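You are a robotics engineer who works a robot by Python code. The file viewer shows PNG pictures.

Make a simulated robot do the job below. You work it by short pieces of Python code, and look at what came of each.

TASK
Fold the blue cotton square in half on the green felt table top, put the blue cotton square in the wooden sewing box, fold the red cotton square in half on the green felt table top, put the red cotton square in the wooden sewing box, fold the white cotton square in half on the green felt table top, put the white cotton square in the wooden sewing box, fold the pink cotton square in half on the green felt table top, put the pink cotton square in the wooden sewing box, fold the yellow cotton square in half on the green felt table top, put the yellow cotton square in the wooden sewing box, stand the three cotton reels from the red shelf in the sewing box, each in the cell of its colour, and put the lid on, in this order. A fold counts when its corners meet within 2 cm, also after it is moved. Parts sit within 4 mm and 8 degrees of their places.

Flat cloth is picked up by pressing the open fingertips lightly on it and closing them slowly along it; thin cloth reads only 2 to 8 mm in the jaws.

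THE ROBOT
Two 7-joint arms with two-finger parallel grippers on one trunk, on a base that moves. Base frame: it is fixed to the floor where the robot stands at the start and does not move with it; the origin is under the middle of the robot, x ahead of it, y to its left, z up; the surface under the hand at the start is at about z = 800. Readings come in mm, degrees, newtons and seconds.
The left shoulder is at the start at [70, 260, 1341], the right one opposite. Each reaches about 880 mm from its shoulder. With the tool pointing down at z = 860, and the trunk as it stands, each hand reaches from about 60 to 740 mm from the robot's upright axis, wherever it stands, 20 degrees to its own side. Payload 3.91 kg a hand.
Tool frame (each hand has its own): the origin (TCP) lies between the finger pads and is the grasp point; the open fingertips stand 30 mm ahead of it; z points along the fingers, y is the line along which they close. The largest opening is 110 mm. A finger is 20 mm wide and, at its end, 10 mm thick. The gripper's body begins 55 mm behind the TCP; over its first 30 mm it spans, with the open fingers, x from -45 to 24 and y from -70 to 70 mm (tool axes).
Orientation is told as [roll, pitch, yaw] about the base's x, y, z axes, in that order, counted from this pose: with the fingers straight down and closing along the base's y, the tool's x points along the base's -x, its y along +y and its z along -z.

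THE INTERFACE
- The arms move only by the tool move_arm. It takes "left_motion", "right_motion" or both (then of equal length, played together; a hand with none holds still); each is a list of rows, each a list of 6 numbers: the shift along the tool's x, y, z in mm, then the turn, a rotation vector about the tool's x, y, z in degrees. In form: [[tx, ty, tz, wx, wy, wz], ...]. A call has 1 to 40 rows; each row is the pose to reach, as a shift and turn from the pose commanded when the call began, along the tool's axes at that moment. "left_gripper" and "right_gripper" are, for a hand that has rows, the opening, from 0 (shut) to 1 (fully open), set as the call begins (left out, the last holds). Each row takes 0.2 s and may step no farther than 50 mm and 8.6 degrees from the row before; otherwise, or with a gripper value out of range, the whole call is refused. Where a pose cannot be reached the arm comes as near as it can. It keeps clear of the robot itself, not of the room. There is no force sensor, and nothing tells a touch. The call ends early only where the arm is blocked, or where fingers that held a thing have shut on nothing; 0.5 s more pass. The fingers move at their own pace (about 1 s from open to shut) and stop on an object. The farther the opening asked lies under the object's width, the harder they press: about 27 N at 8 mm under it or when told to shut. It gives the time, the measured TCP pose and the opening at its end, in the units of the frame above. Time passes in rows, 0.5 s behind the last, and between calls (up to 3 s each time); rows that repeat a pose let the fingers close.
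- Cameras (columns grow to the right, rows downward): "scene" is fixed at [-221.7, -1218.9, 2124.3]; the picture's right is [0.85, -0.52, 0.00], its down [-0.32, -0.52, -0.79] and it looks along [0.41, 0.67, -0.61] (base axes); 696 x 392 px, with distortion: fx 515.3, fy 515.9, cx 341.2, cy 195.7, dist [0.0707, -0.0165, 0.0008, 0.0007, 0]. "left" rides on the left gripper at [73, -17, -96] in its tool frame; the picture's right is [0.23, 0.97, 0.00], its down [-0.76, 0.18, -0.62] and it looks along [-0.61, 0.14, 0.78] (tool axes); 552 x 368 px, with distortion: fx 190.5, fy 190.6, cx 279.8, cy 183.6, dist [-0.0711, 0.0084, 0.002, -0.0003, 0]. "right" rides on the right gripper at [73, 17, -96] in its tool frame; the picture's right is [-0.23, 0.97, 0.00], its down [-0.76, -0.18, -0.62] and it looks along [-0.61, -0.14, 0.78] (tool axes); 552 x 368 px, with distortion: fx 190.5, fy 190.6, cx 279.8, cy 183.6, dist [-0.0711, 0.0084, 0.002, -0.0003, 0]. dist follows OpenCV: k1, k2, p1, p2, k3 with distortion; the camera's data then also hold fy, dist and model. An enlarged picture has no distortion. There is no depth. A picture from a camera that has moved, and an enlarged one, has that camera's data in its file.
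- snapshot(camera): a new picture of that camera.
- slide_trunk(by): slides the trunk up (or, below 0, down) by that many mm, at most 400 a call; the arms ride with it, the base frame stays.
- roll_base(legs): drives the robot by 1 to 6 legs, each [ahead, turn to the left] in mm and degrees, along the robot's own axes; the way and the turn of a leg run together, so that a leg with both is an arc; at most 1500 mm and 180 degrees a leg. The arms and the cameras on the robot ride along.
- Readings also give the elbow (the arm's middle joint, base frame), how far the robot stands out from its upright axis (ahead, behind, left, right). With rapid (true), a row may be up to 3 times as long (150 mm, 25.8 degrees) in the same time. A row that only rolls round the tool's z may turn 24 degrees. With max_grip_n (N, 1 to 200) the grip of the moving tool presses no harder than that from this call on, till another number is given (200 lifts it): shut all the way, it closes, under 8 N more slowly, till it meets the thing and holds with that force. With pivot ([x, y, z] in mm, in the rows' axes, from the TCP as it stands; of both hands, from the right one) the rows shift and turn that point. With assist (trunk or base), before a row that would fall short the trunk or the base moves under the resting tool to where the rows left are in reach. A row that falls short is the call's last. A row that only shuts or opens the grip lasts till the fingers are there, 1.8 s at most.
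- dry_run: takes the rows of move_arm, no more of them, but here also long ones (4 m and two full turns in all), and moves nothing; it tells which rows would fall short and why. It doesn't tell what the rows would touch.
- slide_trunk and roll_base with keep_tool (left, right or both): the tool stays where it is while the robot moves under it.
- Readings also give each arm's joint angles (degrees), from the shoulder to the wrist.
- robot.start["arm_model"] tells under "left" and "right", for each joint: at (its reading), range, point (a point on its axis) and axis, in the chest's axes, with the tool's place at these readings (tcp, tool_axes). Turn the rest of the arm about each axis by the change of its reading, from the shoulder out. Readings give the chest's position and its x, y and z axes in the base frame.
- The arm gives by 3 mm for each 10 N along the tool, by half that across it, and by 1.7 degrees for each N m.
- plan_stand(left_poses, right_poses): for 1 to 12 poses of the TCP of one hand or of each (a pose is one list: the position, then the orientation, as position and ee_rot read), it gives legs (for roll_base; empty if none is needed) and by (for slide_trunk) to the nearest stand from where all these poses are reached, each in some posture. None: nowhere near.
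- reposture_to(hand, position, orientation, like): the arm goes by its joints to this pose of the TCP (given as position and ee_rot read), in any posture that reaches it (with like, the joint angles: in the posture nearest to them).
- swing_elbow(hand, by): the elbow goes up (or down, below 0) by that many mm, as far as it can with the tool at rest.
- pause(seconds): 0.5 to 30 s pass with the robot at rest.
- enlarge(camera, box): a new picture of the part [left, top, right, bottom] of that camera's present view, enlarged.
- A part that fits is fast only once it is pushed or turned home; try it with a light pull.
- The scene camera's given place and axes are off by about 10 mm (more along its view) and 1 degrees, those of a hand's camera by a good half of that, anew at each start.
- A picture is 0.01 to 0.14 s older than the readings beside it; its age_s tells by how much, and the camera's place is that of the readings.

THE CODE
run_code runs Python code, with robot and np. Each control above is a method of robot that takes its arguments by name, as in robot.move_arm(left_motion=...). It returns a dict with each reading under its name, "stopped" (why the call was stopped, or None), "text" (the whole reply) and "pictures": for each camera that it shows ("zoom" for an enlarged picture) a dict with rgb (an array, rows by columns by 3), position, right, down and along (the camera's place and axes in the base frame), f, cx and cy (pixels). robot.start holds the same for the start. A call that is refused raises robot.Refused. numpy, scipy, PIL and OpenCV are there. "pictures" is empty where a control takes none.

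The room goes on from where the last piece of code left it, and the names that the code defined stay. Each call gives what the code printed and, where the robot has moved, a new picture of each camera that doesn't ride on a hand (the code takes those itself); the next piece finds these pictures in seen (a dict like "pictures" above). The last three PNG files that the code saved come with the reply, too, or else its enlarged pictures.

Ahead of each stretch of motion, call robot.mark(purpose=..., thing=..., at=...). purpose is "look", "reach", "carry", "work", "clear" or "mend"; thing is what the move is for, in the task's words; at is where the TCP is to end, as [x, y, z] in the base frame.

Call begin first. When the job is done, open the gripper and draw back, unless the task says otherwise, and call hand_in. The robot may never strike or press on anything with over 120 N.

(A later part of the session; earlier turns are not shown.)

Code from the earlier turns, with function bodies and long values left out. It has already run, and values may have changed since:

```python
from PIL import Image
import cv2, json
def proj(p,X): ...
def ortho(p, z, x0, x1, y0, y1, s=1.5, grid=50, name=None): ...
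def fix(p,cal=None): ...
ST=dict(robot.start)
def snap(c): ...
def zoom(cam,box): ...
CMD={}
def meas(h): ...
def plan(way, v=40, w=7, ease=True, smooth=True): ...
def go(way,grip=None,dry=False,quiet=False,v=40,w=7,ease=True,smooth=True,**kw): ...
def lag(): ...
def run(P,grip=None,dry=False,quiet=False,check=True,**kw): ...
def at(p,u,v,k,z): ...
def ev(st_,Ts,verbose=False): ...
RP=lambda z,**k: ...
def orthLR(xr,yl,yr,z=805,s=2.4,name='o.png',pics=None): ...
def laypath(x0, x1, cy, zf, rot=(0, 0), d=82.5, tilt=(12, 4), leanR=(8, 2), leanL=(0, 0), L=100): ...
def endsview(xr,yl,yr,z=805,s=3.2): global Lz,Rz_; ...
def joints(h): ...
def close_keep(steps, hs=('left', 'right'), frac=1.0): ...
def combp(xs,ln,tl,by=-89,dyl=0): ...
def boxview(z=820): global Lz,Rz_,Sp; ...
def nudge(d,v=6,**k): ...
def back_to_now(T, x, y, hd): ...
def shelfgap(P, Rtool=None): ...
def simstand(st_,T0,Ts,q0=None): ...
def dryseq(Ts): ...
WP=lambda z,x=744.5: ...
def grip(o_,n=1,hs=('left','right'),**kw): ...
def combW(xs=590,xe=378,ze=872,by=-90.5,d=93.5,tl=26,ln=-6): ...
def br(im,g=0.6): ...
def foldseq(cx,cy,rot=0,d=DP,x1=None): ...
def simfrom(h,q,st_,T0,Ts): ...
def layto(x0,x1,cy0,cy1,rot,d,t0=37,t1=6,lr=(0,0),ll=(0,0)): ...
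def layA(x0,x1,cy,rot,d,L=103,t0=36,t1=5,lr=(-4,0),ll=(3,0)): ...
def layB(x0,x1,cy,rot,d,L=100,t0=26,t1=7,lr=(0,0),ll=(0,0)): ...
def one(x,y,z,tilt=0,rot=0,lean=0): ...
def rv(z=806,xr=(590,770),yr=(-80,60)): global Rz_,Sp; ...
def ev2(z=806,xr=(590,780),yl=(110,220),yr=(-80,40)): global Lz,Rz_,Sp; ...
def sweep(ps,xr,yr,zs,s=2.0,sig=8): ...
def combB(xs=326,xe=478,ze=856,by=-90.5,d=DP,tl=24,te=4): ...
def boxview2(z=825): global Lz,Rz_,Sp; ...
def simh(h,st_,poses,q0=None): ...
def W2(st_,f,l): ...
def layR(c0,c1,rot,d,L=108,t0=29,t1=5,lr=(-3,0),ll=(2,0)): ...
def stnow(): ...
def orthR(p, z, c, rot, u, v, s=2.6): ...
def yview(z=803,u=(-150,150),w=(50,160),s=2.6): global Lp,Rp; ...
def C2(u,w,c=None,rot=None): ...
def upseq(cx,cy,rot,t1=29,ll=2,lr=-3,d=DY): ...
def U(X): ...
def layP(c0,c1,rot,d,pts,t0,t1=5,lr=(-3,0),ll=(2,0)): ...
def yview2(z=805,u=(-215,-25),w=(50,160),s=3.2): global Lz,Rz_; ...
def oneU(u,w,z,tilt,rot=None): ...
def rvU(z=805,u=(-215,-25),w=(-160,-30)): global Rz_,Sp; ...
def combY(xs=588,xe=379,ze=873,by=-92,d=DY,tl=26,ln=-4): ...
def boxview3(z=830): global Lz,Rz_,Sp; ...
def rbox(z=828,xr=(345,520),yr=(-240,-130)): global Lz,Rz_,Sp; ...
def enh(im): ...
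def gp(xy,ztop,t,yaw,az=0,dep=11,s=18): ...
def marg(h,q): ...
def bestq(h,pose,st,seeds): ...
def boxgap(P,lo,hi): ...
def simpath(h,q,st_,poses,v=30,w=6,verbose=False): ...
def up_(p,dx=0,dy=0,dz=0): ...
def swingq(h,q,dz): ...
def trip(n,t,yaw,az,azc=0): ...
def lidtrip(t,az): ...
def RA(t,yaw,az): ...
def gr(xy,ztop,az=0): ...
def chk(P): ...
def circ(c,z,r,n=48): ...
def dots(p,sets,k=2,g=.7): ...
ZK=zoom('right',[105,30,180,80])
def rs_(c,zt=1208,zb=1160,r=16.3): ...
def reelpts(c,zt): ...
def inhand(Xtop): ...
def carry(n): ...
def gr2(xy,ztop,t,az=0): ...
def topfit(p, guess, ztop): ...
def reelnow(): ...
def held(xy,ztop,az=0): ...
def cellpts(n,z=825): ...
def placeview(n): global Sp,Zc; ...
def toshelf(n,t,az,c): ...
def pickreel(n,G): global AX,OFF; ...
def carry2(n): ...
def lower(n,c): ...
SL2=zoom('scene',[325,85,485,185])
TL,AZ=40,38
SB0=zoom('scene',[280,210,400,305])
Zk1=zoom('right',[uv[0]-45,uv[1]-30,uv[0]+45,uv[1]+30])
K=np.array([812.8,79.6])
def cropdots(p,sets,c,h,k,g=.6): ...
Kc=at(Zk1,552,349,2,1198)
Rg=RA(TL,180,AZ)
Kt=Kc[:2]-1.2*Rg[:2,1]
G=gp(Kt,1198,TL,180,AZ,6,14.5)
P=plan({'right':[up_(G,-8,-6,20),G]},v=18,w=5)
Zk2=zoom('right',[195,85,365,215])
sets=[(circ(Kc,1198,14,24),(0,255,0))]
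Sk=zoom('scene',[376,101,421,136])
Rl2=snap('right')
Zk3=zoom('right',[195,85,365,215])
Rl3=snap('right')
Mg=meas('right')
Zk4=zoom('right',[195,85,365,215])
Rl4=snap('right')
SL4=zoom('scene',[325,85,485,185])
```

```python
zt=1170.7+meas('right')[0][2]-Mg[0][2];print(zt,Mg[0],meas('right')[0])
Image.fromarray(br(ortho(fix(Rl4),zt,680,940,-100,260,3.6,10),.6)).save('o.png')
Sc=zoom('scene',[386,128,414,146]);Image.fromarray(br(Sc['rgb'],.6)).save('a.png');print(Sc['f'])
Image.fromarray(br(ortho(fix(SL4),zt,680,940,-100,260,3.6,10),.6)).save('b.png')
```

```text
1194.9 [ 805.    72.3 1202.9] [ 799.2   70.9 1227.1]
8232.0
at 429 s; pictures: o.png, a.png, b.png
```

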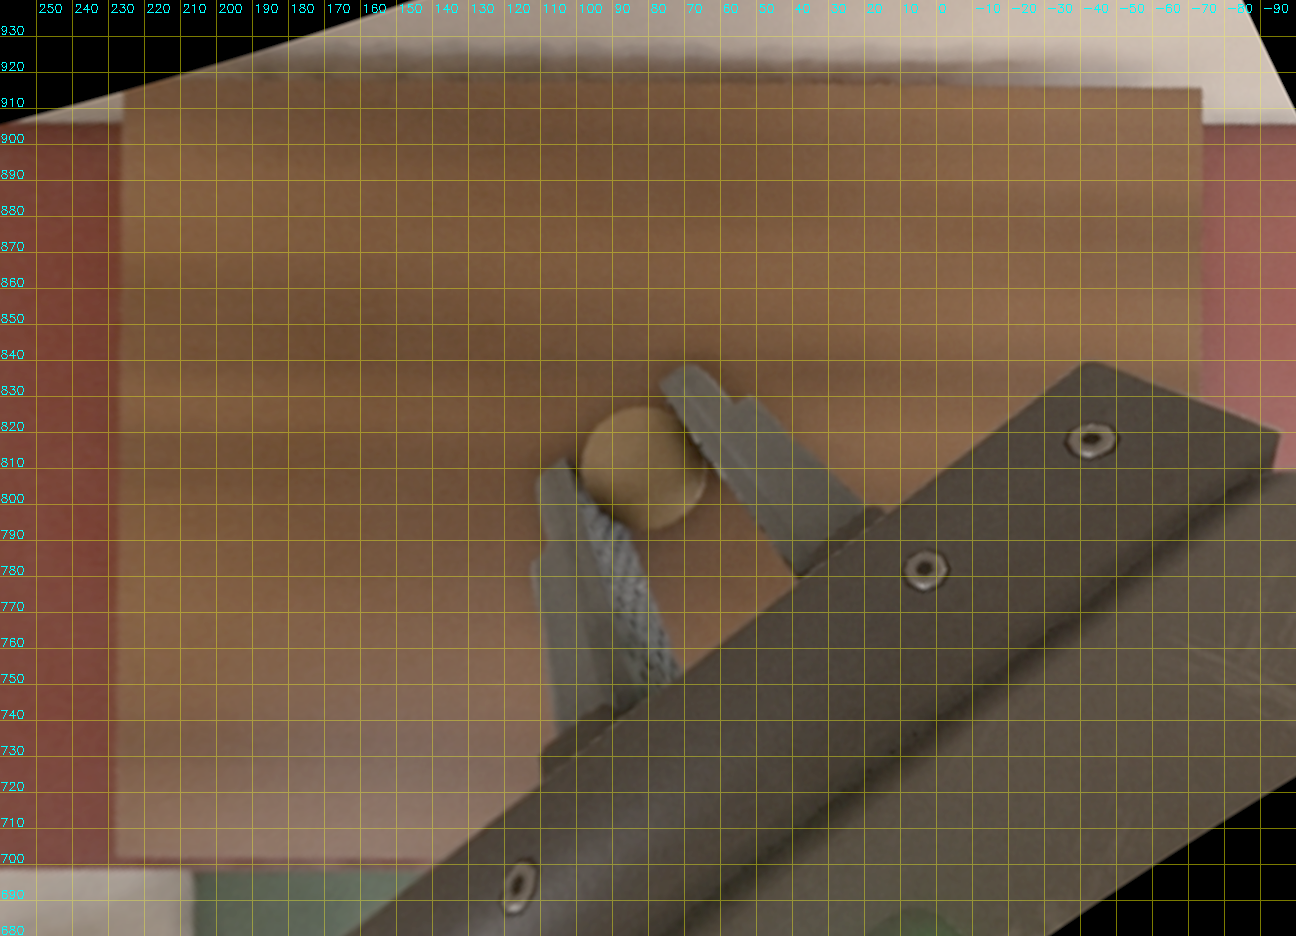

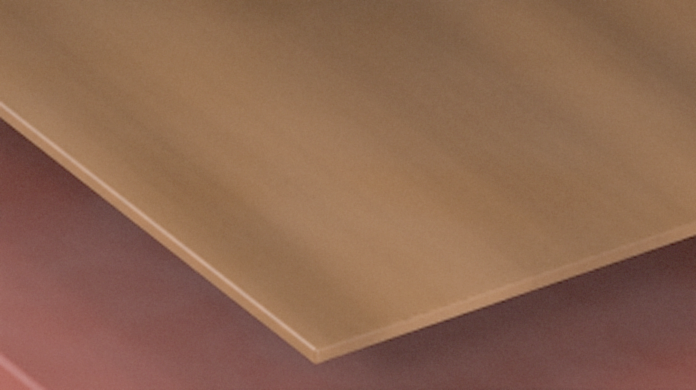

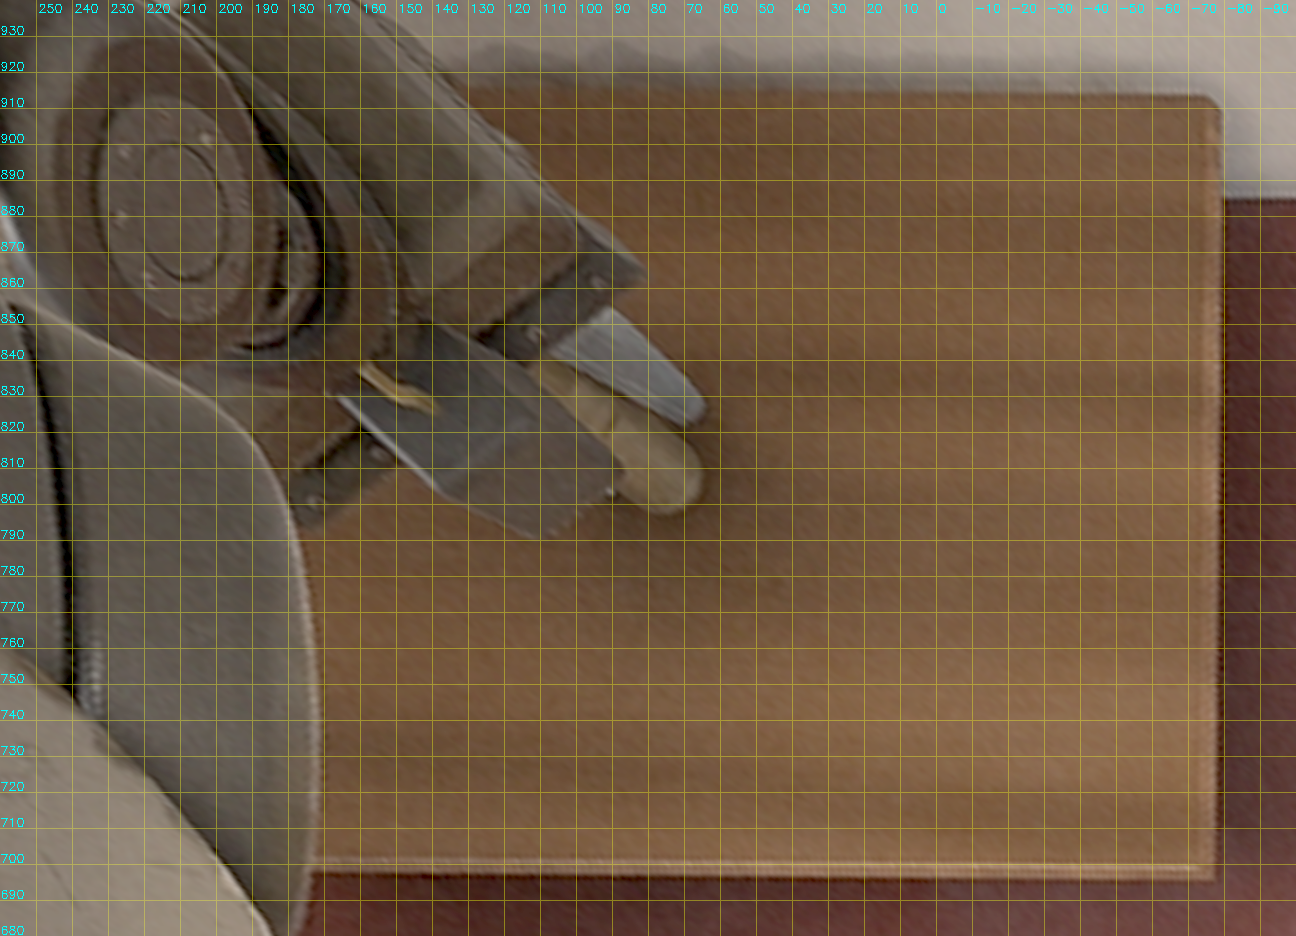

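```python
RLd=RA(TL,180,AZ+0.4)
DL=np.array([9.7,5.6,-32.2])
def lidp(x,y,z): return (np.array([x,y,z],float)-DL,RLd)
way=[lidp(700,45,1200),lidp(560,-15,1196),lidp(500,-62,1110),lidp(458,-86,990),lidp(448.5,-89.3,930),lidp(448.5,-89.3,897)]
P=plan({'right':way},v=24,w=5);chk(P)
print(len(P['right']));print([(p+DL).round(0).tolist() for p,_ in P['right']])
Image.fromarray(br(ortho(fix(SB0),871,320,580,-260,80,3.6,10),.6)).save('b.png')
```

```text
right marg [13, 16, 19, 22, 25, 27, 30, 31, 26, 21, 17, 13, 10, 9, 8, 7, 7, 8, 9, 10, 12, 15, 17, 20, 24, 27, 27] shelf 123 wood 152 ymax -181 q [  55.   47. -119.  115.    7.  -35. -116.]
DRY: every row is in reach
27
[[796.0, 75.0, 1196.0], [774.0, 69.0, 1197.0], [751.0, 62.0, 1199.0], [729.0, 55.0, 1200.0], [706.0, 47.0, 1200.0], [684.0, 39.0, 1200.0], [660.0, 30.0, 1200.0], [637.0, 21.0, 1199.0], [614.0, 12.0, 1199.0], [592.0, 2.0, 1198.0], [573.0, -8.0, 1197.0], [556.0, -17.0, 1195.0], [542.0, -28.0, 1186.0], [529.0, -39.0, 1168.0], [517.0, -49.0, 1146.0], [506.0, -58.0, 1123.0], [497.0, -64.0, 1103.0], [487.0, -70.0, 1082.0], [479.0, -75.0, 1060.0], [471.0, -80.0, 1038.0], [464.0, -83.0, 1015.0], [459.0, -86.0, 993.0], [454.0, -88.0, 970.0], [450.0, -89.0, 946.0], [448.0, -89.0, 923.0], [448.0, -89.0, 905.0], [448.0, -89.0, 897.0]]
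at 429 s; pictures: scene, b.png
```

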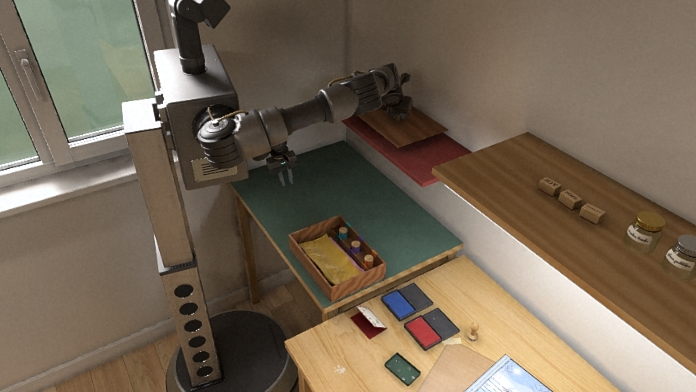

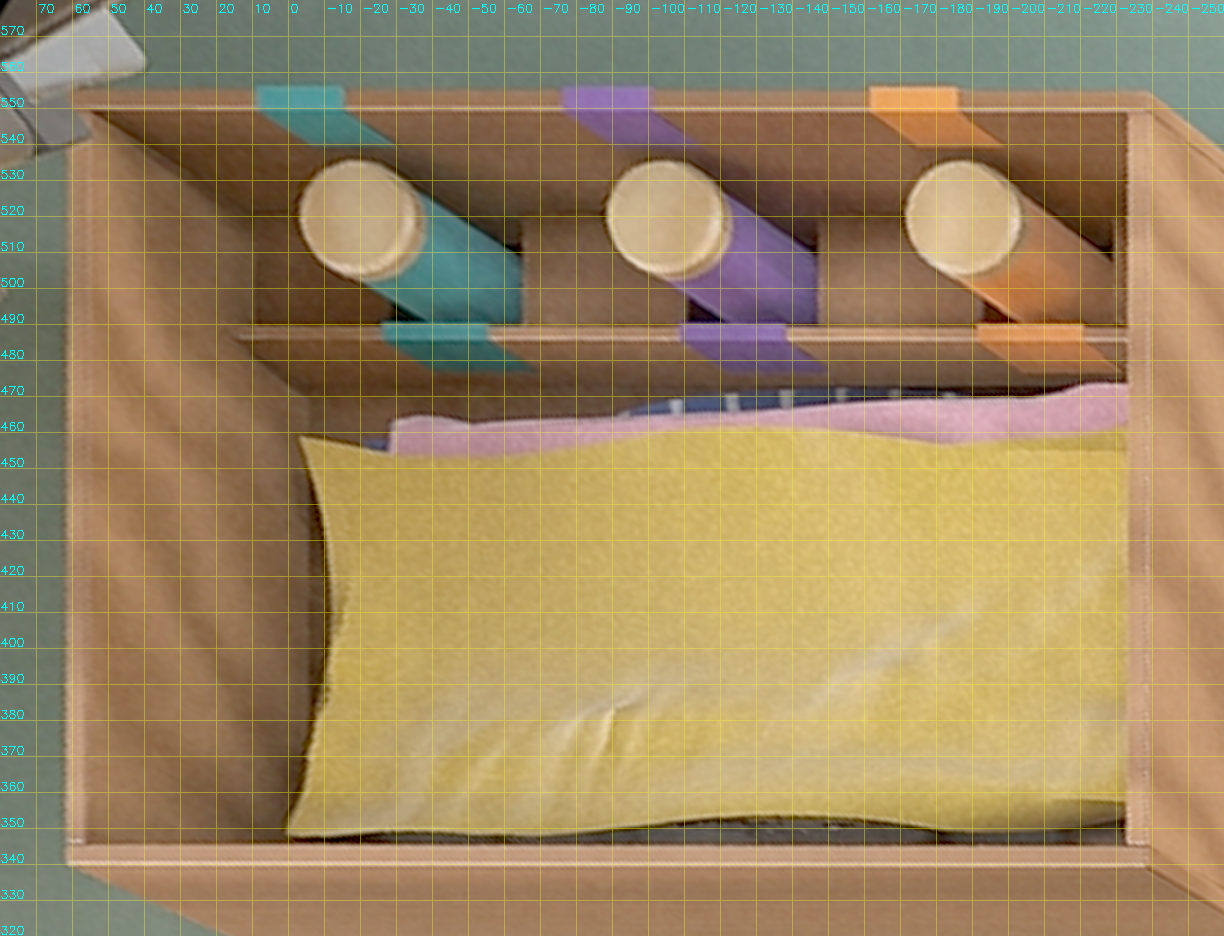

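```python
robot.mark(purpose='carry',thing='lid',at=[round(float(v),1) for v in lidp(448.5,-89.3,875)[0]])
run(P);print(lag())
Rl5=snap('right');S5=zoom('scene',[280,205,400,305])
c5=meas('right')[0]+DL;print(c5)
def rect(c,z,hx=107.5,hy=150,n=14):
    pts=[]
    for a,b in (((-1,-1),(1,-1)),((1,-1),(1,1)),((1,1),(-1,1)),((-1,1),(-1,-1))):
        for s in np.linspace(0,1,n,endpoint=False):
            pts.append([c[0]+hx*(a[0]+(b[0]-a[0])*s),c[1]+hy*(a[1]+(b[1]-a[1])*s),z])
    return np.array(pts)
Image.fromarray(dots(S5,[(rect((447.6,-88.8),c5[2]),(0,255,0)),(rect((447.6,-88.8),871),(0,255,255))],1.8,.7)).save('a.png')
Image.fromarray(br(ortho(fix(S5),c5[2],320,580,-260,80,3.6,10),.6)).save('b.png')
Image.fromarray(br(ortho(fix(Rl5),c5[2],320,580,-260,80,3.6,10),.6)).save('o.png')
```

```text
t 435.5 stopped None base [89.3, 150.4, -10.9] chest [85.5, 148.2, 1424.2]
  left [451.3, 294.8, 932.9] [-7.8, 0.2, 78.8] open 22.2 q [  -6.   19.  -36.  123.   36. -102.   94.] elb [210.0, 500.0, 1061.0]
  right [437.8, -96.1, 928.8] [-0.3, 40.1, -141.8] open 27.3 q [  55.   47. -119.  115.    7.  -35. -116.] elb [271.0, -416.0, 1254.0]
{'left': [-0.3, -1.4, 0.3, 22.2], 'right': [-1.0, -1.2, -0.4, 27.3]}
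[447.5 -90.5 896.6]
at 436 s; pictures: scene, a.png, b.png, o.png
```

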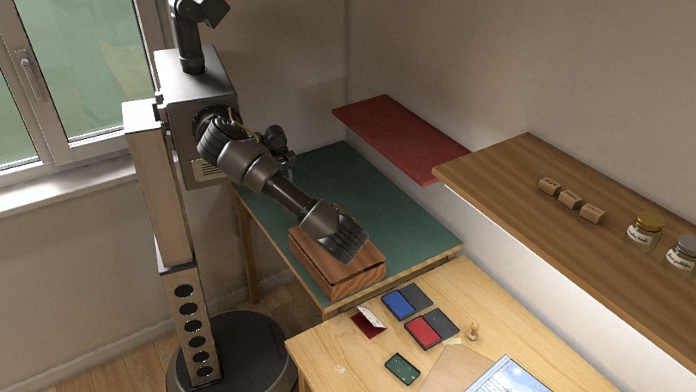

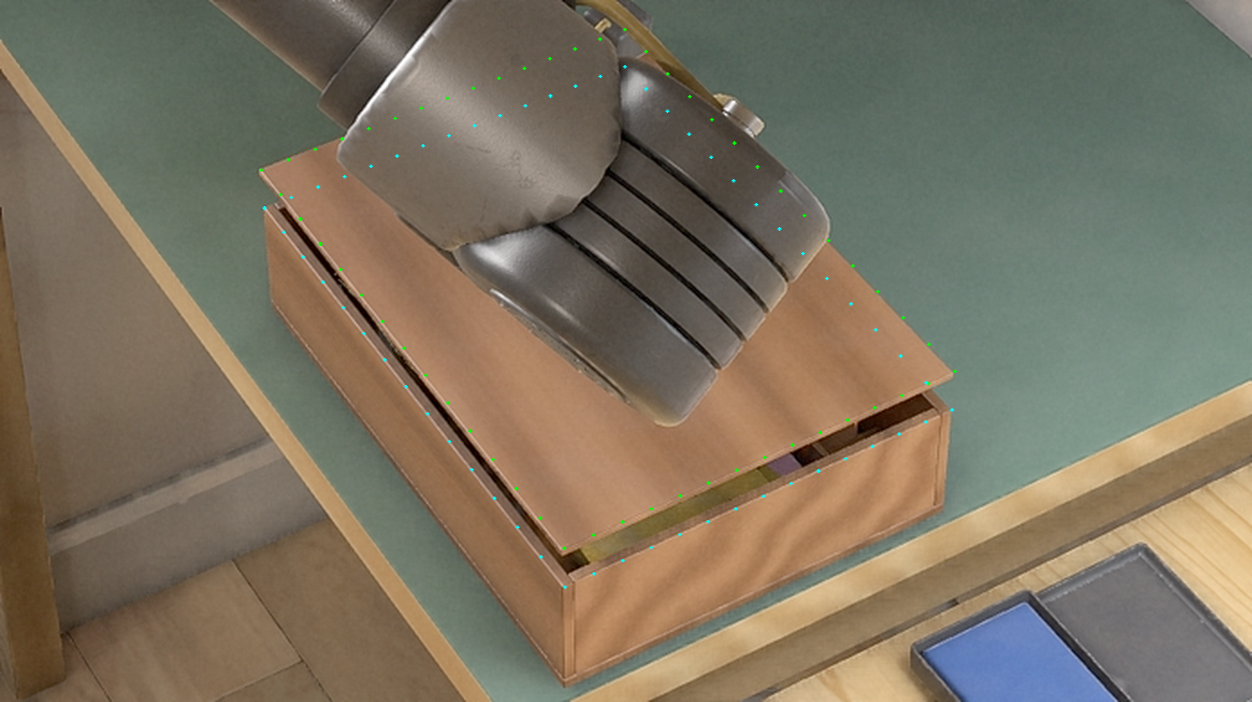

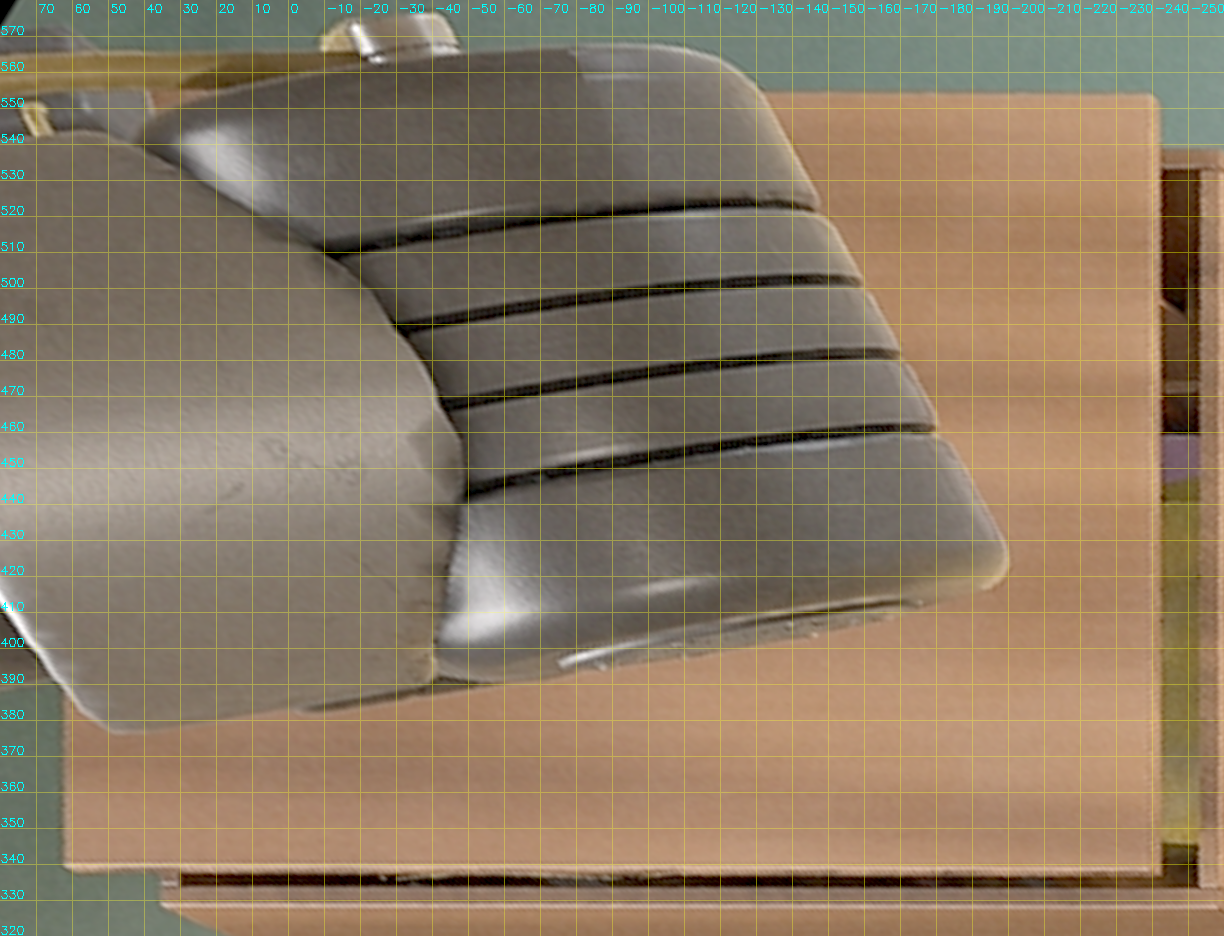

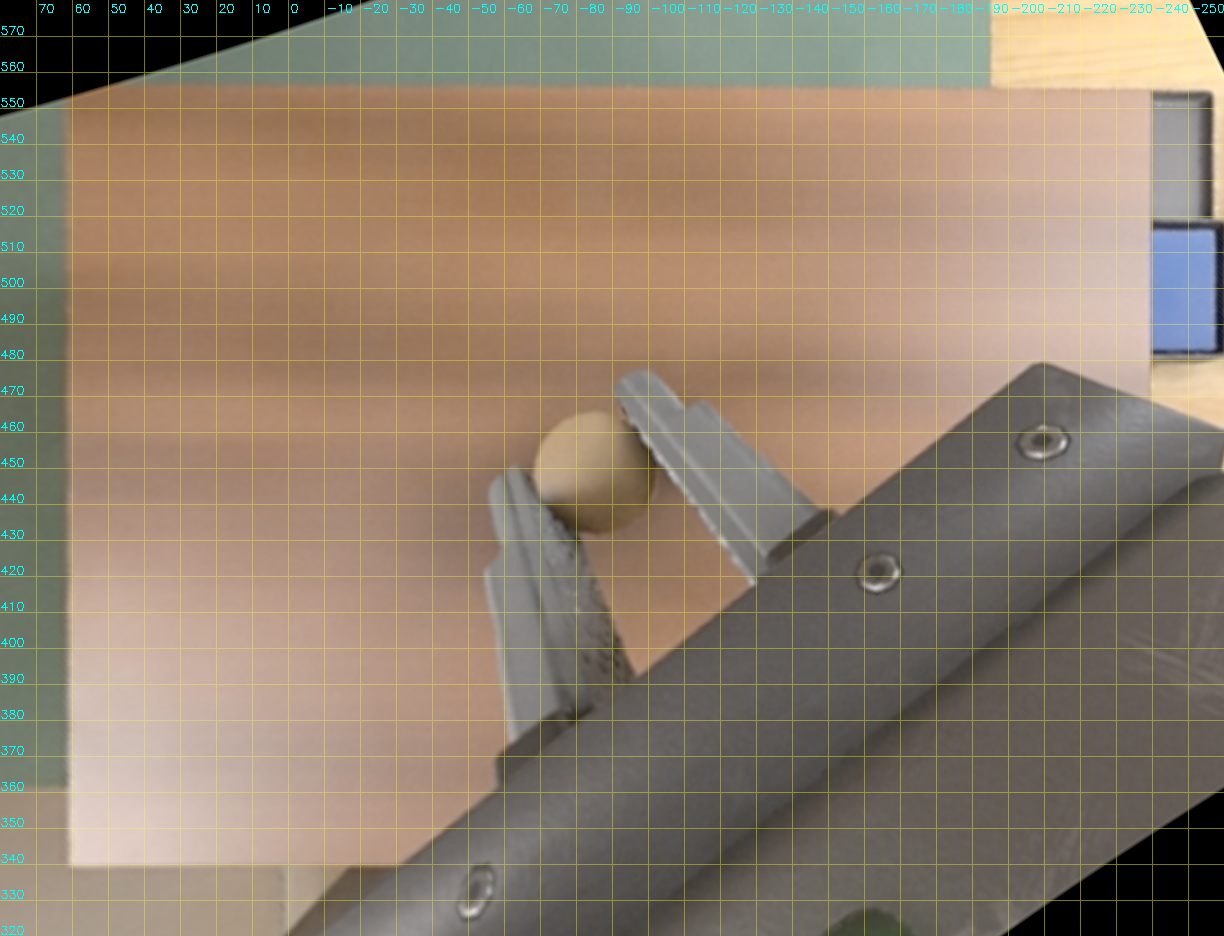

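```python
LX,LY=449.1,-89.2
go({'right':[lidp(LX,LY,886),lidp(LX,LY,877.5)]},v=5,w=4,quiet=True);l=lag()['right'];print(l,meas('right')[0]+DL,ST['right_ee_rot'])
if abs(l[2]+0.4)<1.0:
    robot.mark(purpose='work',thing='lid',at=[round(float(v),1) for v in lidp(LX,LY,874)[0]])
    go({'right':[lidp(LX,LY,873.5)]},v=2,w=4,quiet=True);l=lag()['right'];print(l,meas('right')[0]+DL,ST['right_ee_rot'])
def lidview():
    global S6,Rl6,Sa,Sb,Sc
    Rl6=snap('right');S6=zoom('scene',[280,205,400,305])
    Image.fromarray(br(cv2.resize(S6['rgb'],None,fx=1.8,fy=1.8,interpolation=cv2.INTER_CUBIC),.7)).save('a.png')
    ims=[]
    for X in ((340,61,872),(340,-239,872),(555,-239,872)):
        u,v=proj(fix(seen['scene'] | {'cam':'scene'}),[X])[0];z=zoom('scene',[u-12,v-8,u+12,v+8]);ims.append(br(z['rgb'],.65)[:,130:566])
    Image.fromarray(np.hstack(ims)).save('b.png')
    Image.fromarray(br(ortho(fix(Rl6),875,320,580,-260,80,3.6,10),.6)).save('o.png')
lidview()
```

```text
[0.1, -0.8, 0.0, 27.3] [449.2 -90.  877.5] [-0.3, 40.1, -141.8]
[0.3, -0.7, 1.2, 27.3] [449.4 -89.9 874.7] [-0.1, 40.1, -141.7]
at 438 s; pictures: scene, a.png, b.png, o.png
```

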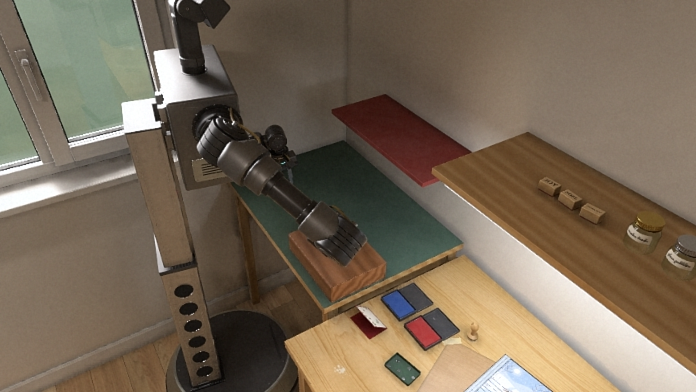

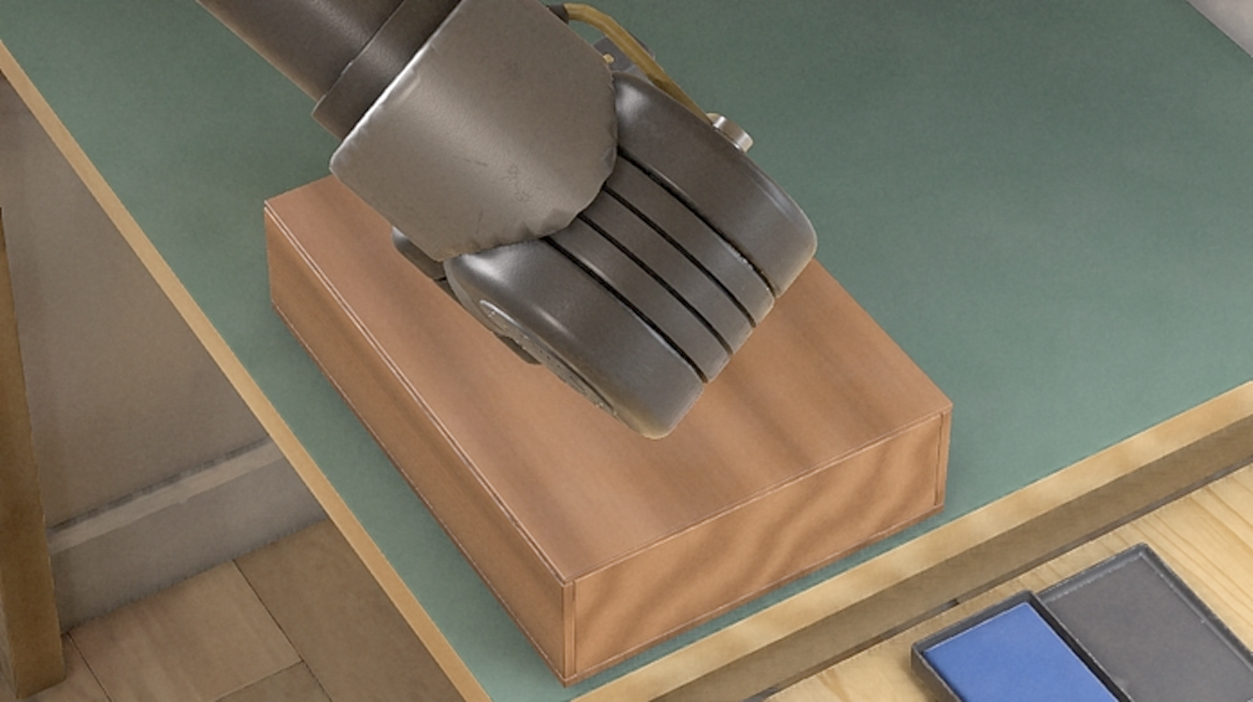

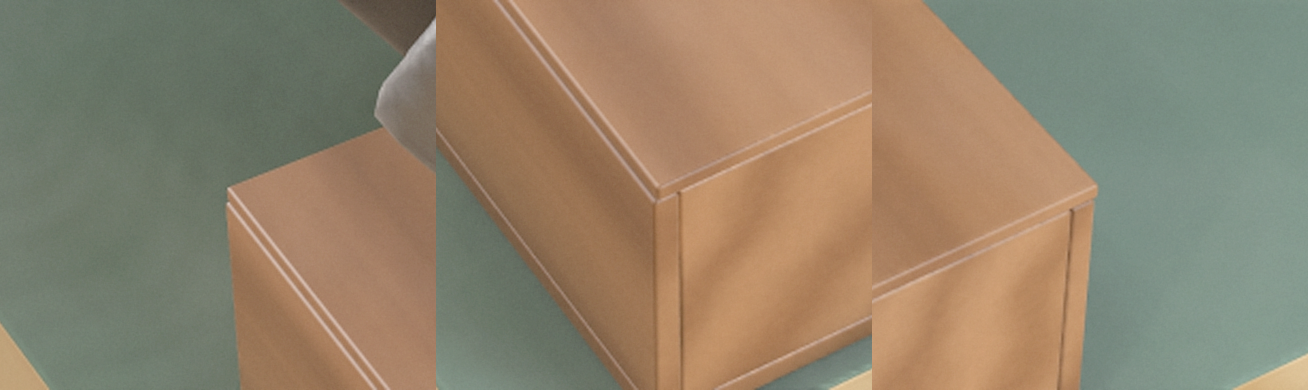

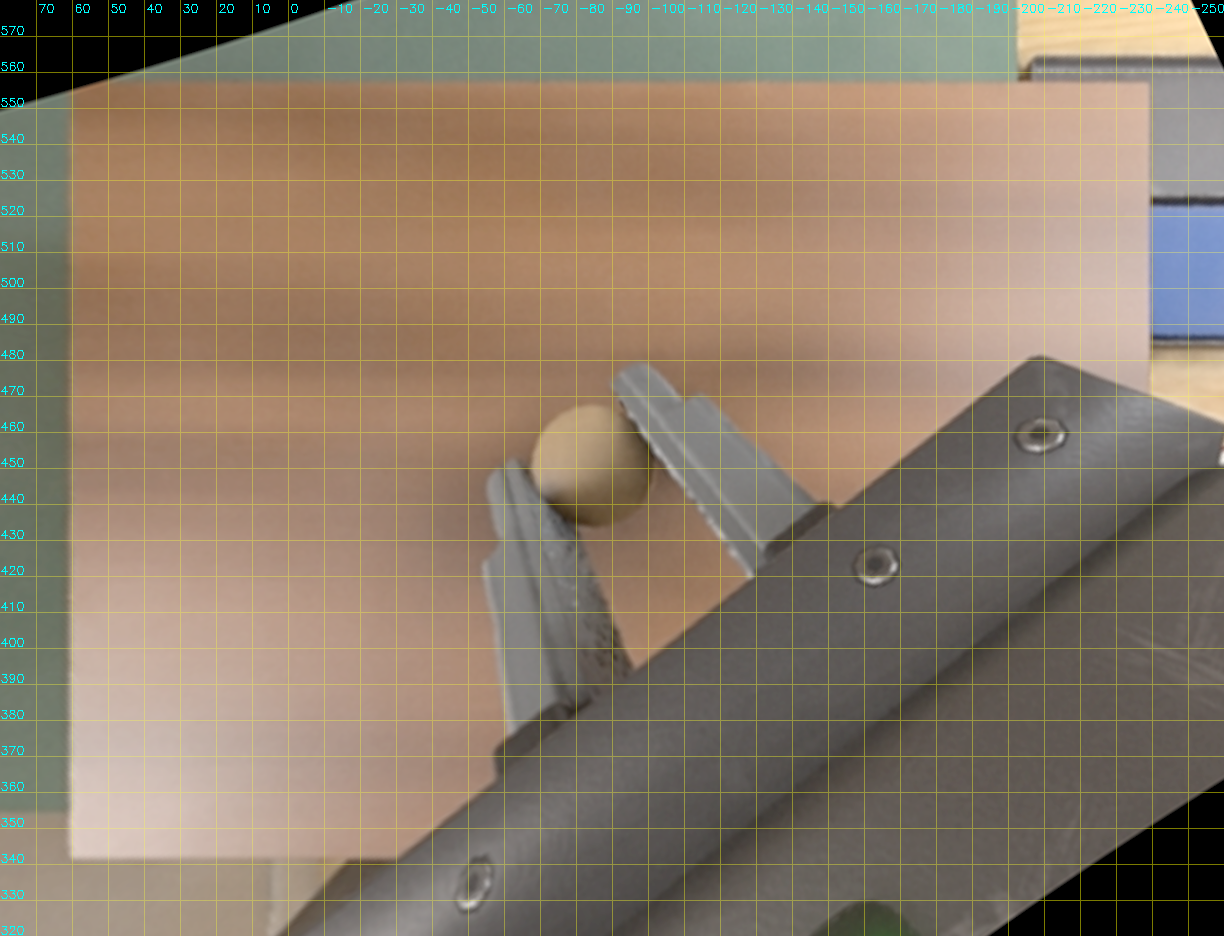

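```python
p0=CMD['right'];end=(np.array([425,-85,1045.]),RA(TL,180,24))
robot.mark(purpose='clear',thing='lid',at=[425,-85,1045])
grip(56,2,hs=('right',));print(lag())
Lp=CMD['left']
P=plan({'right':[up_(p0,-3,-2,22),up_(p0,-9,0,70),end],'left':[Lp,Lp,Lp]},v=26,w=6)
chk({'right':P['right']})
run(P,grip={'right':80,'left':80})
Re=snap('right');Se=zoom('scene',[280,205,400,305])
Image.fromarray(dots(Se,[(rect((447.6,-88.8),875),(0,255,0))],1.8,.7)).save('a.png')
Image.fromarray(br(cv2.resize(Re['rgb'],None,fx=2,fy=2,interpolation=cv2.INTER_CUBIC),.7)).save('o.png')
ims=[]
for X in ((340,61,872),(340,-239,872),(555,-239,872),(555,61,872)):
    u,v=proj(fix(seen['scene'] | {'cam':'scene'}),[X])[0];z=zoom('scene',[u-12,v-8,u+12,v+8]);ims.append(br(z['rgb'],.65)[:,180:516])
Image.fromarray(np.hstack(ims)).save('b.png')
```

```text
{'left': [-0.6, -1.3, 0.3, 22.2], 'right': [0.4, -0.8, 0.0, 56.6]}
right marg [28, 26, 21, 16, 11, 8, 6] shelf 271 wood 209 ymax -412 q [  66.   48. -118.  137.   -4.  -62.  -94.]
DRY: every row is in reach
t 440.8 stopped None base [89.3, 150.4, -10.9] chest [85.1, 148.4, 1424.0]
  left [451.5, 294.8, 932.5] [-7.8, 0.2, 78.8] open 79.6 q [  -6.   19.  -36.  123.   36. -102.   94.] elb [210.0, 500.0, 1060.0]
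  right [424.6, -86.8, 1045.8] [-0.2, 40.2, -156.3] open 80.3 q [  66.   48. -119.  138.   -2.  -62.  -95.] elb [291.0, -427.0, 1301.0]
at 441 s; pictures: scene, a.png, o.png, b.png
```

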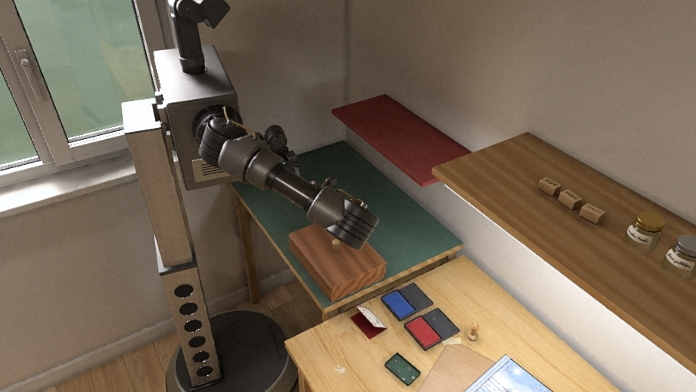

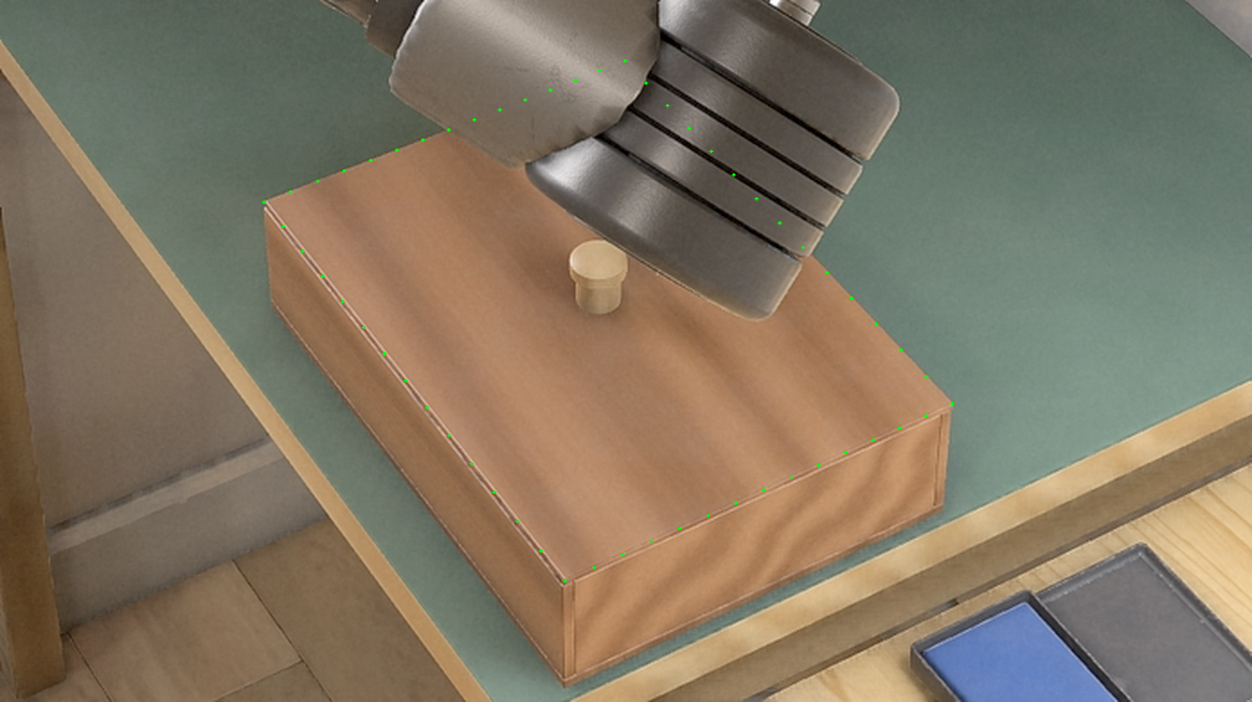

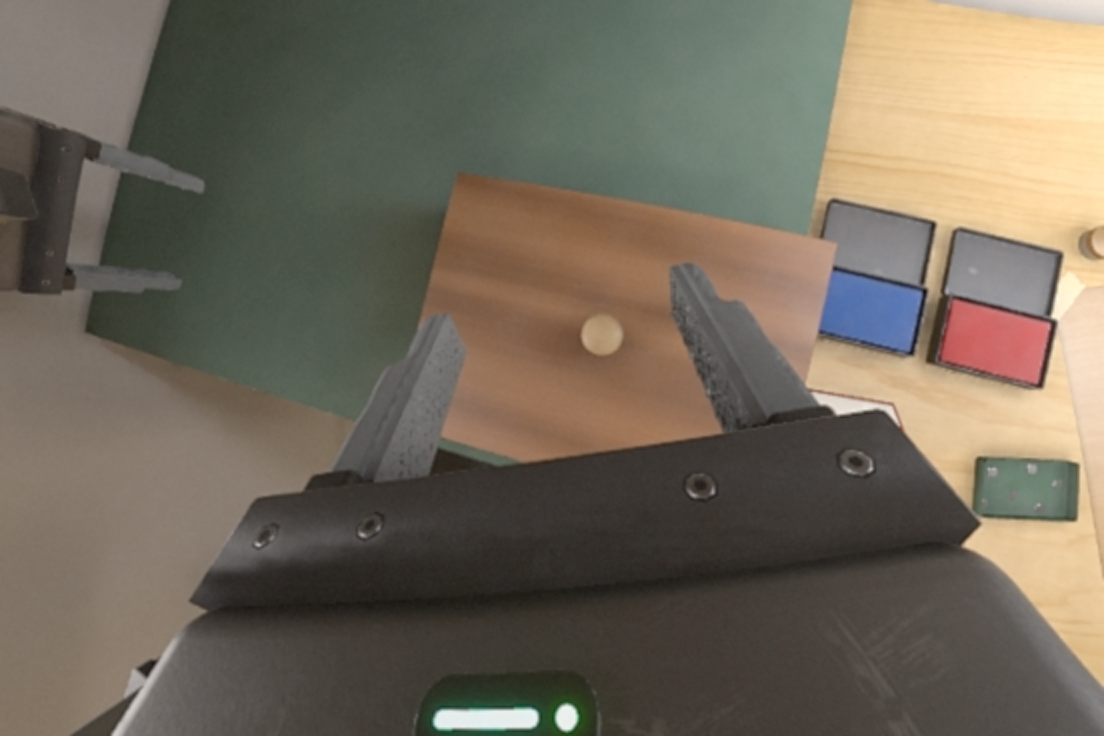

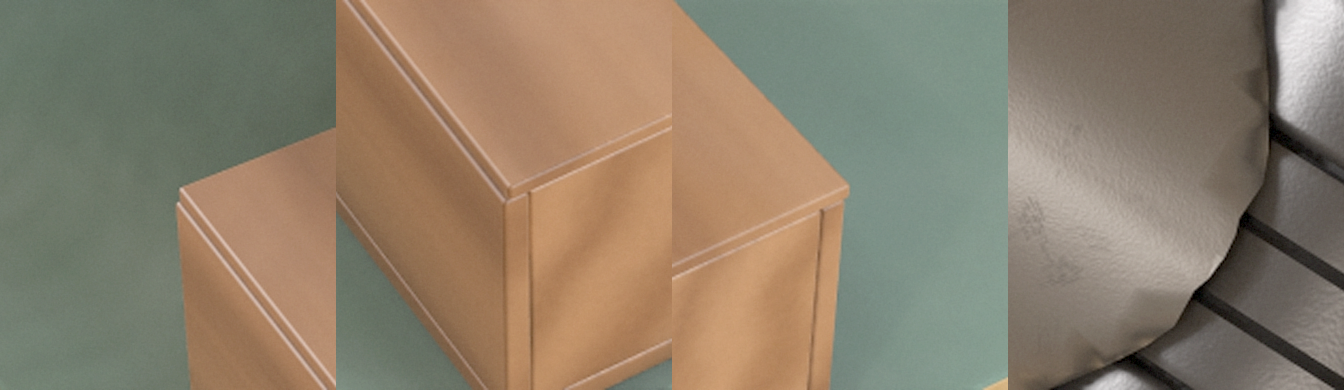

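```python
a=robot.start['pictures']['scene']['rgb'];b=snap('scene')['rgb']
d=np.clip(np.abs(cv2.GaussianBlur(a,(3,3),0).astype(int)-cv2.GaussianBlur(b,(3,3),0).astype(int))*3,0,255).astype('u1')
Image.fromarray(np.vstack([np.hstack([a,b]),np.hstack([d,np.zeros_like(d)])])).save('a.png')
```

```text
at 441 s; pictures: a.png
```

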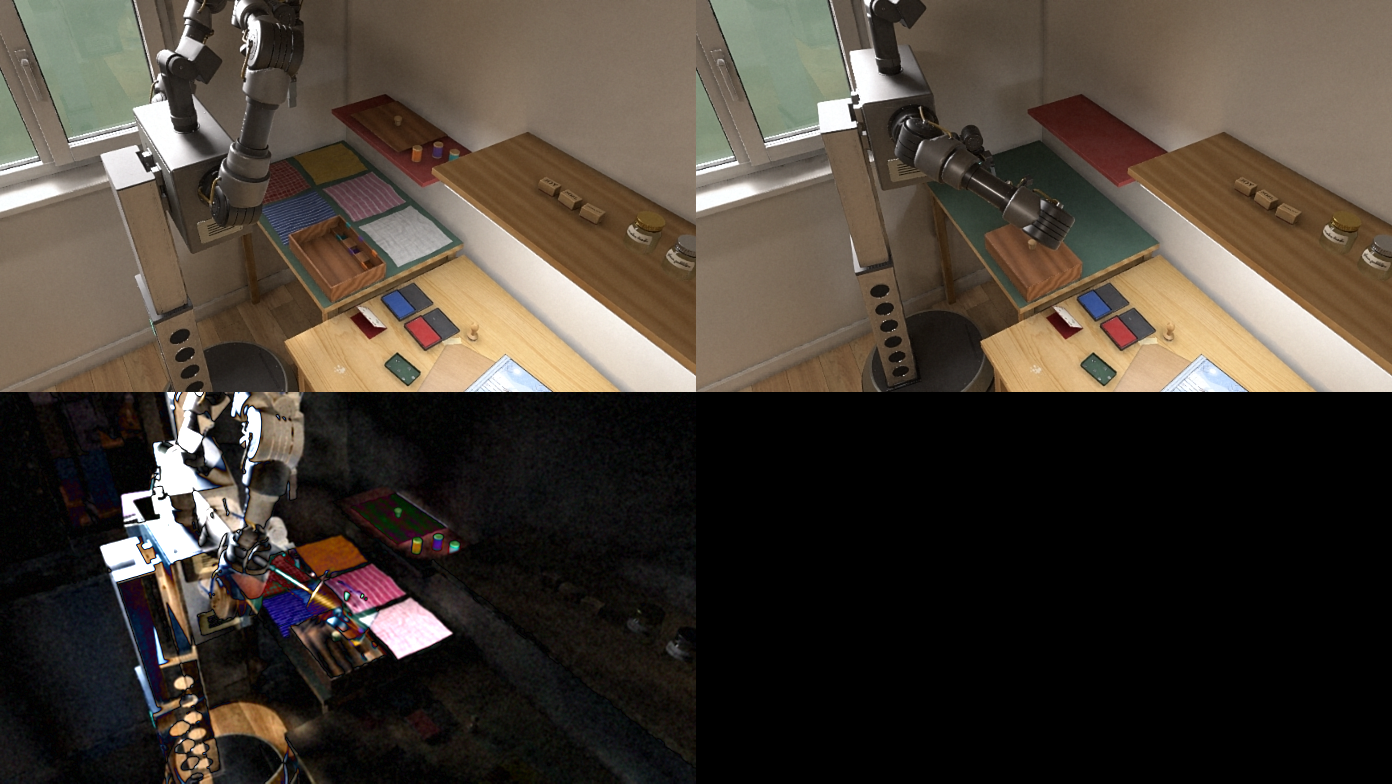

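Request:
hand_in()

```text
Handed in.
```

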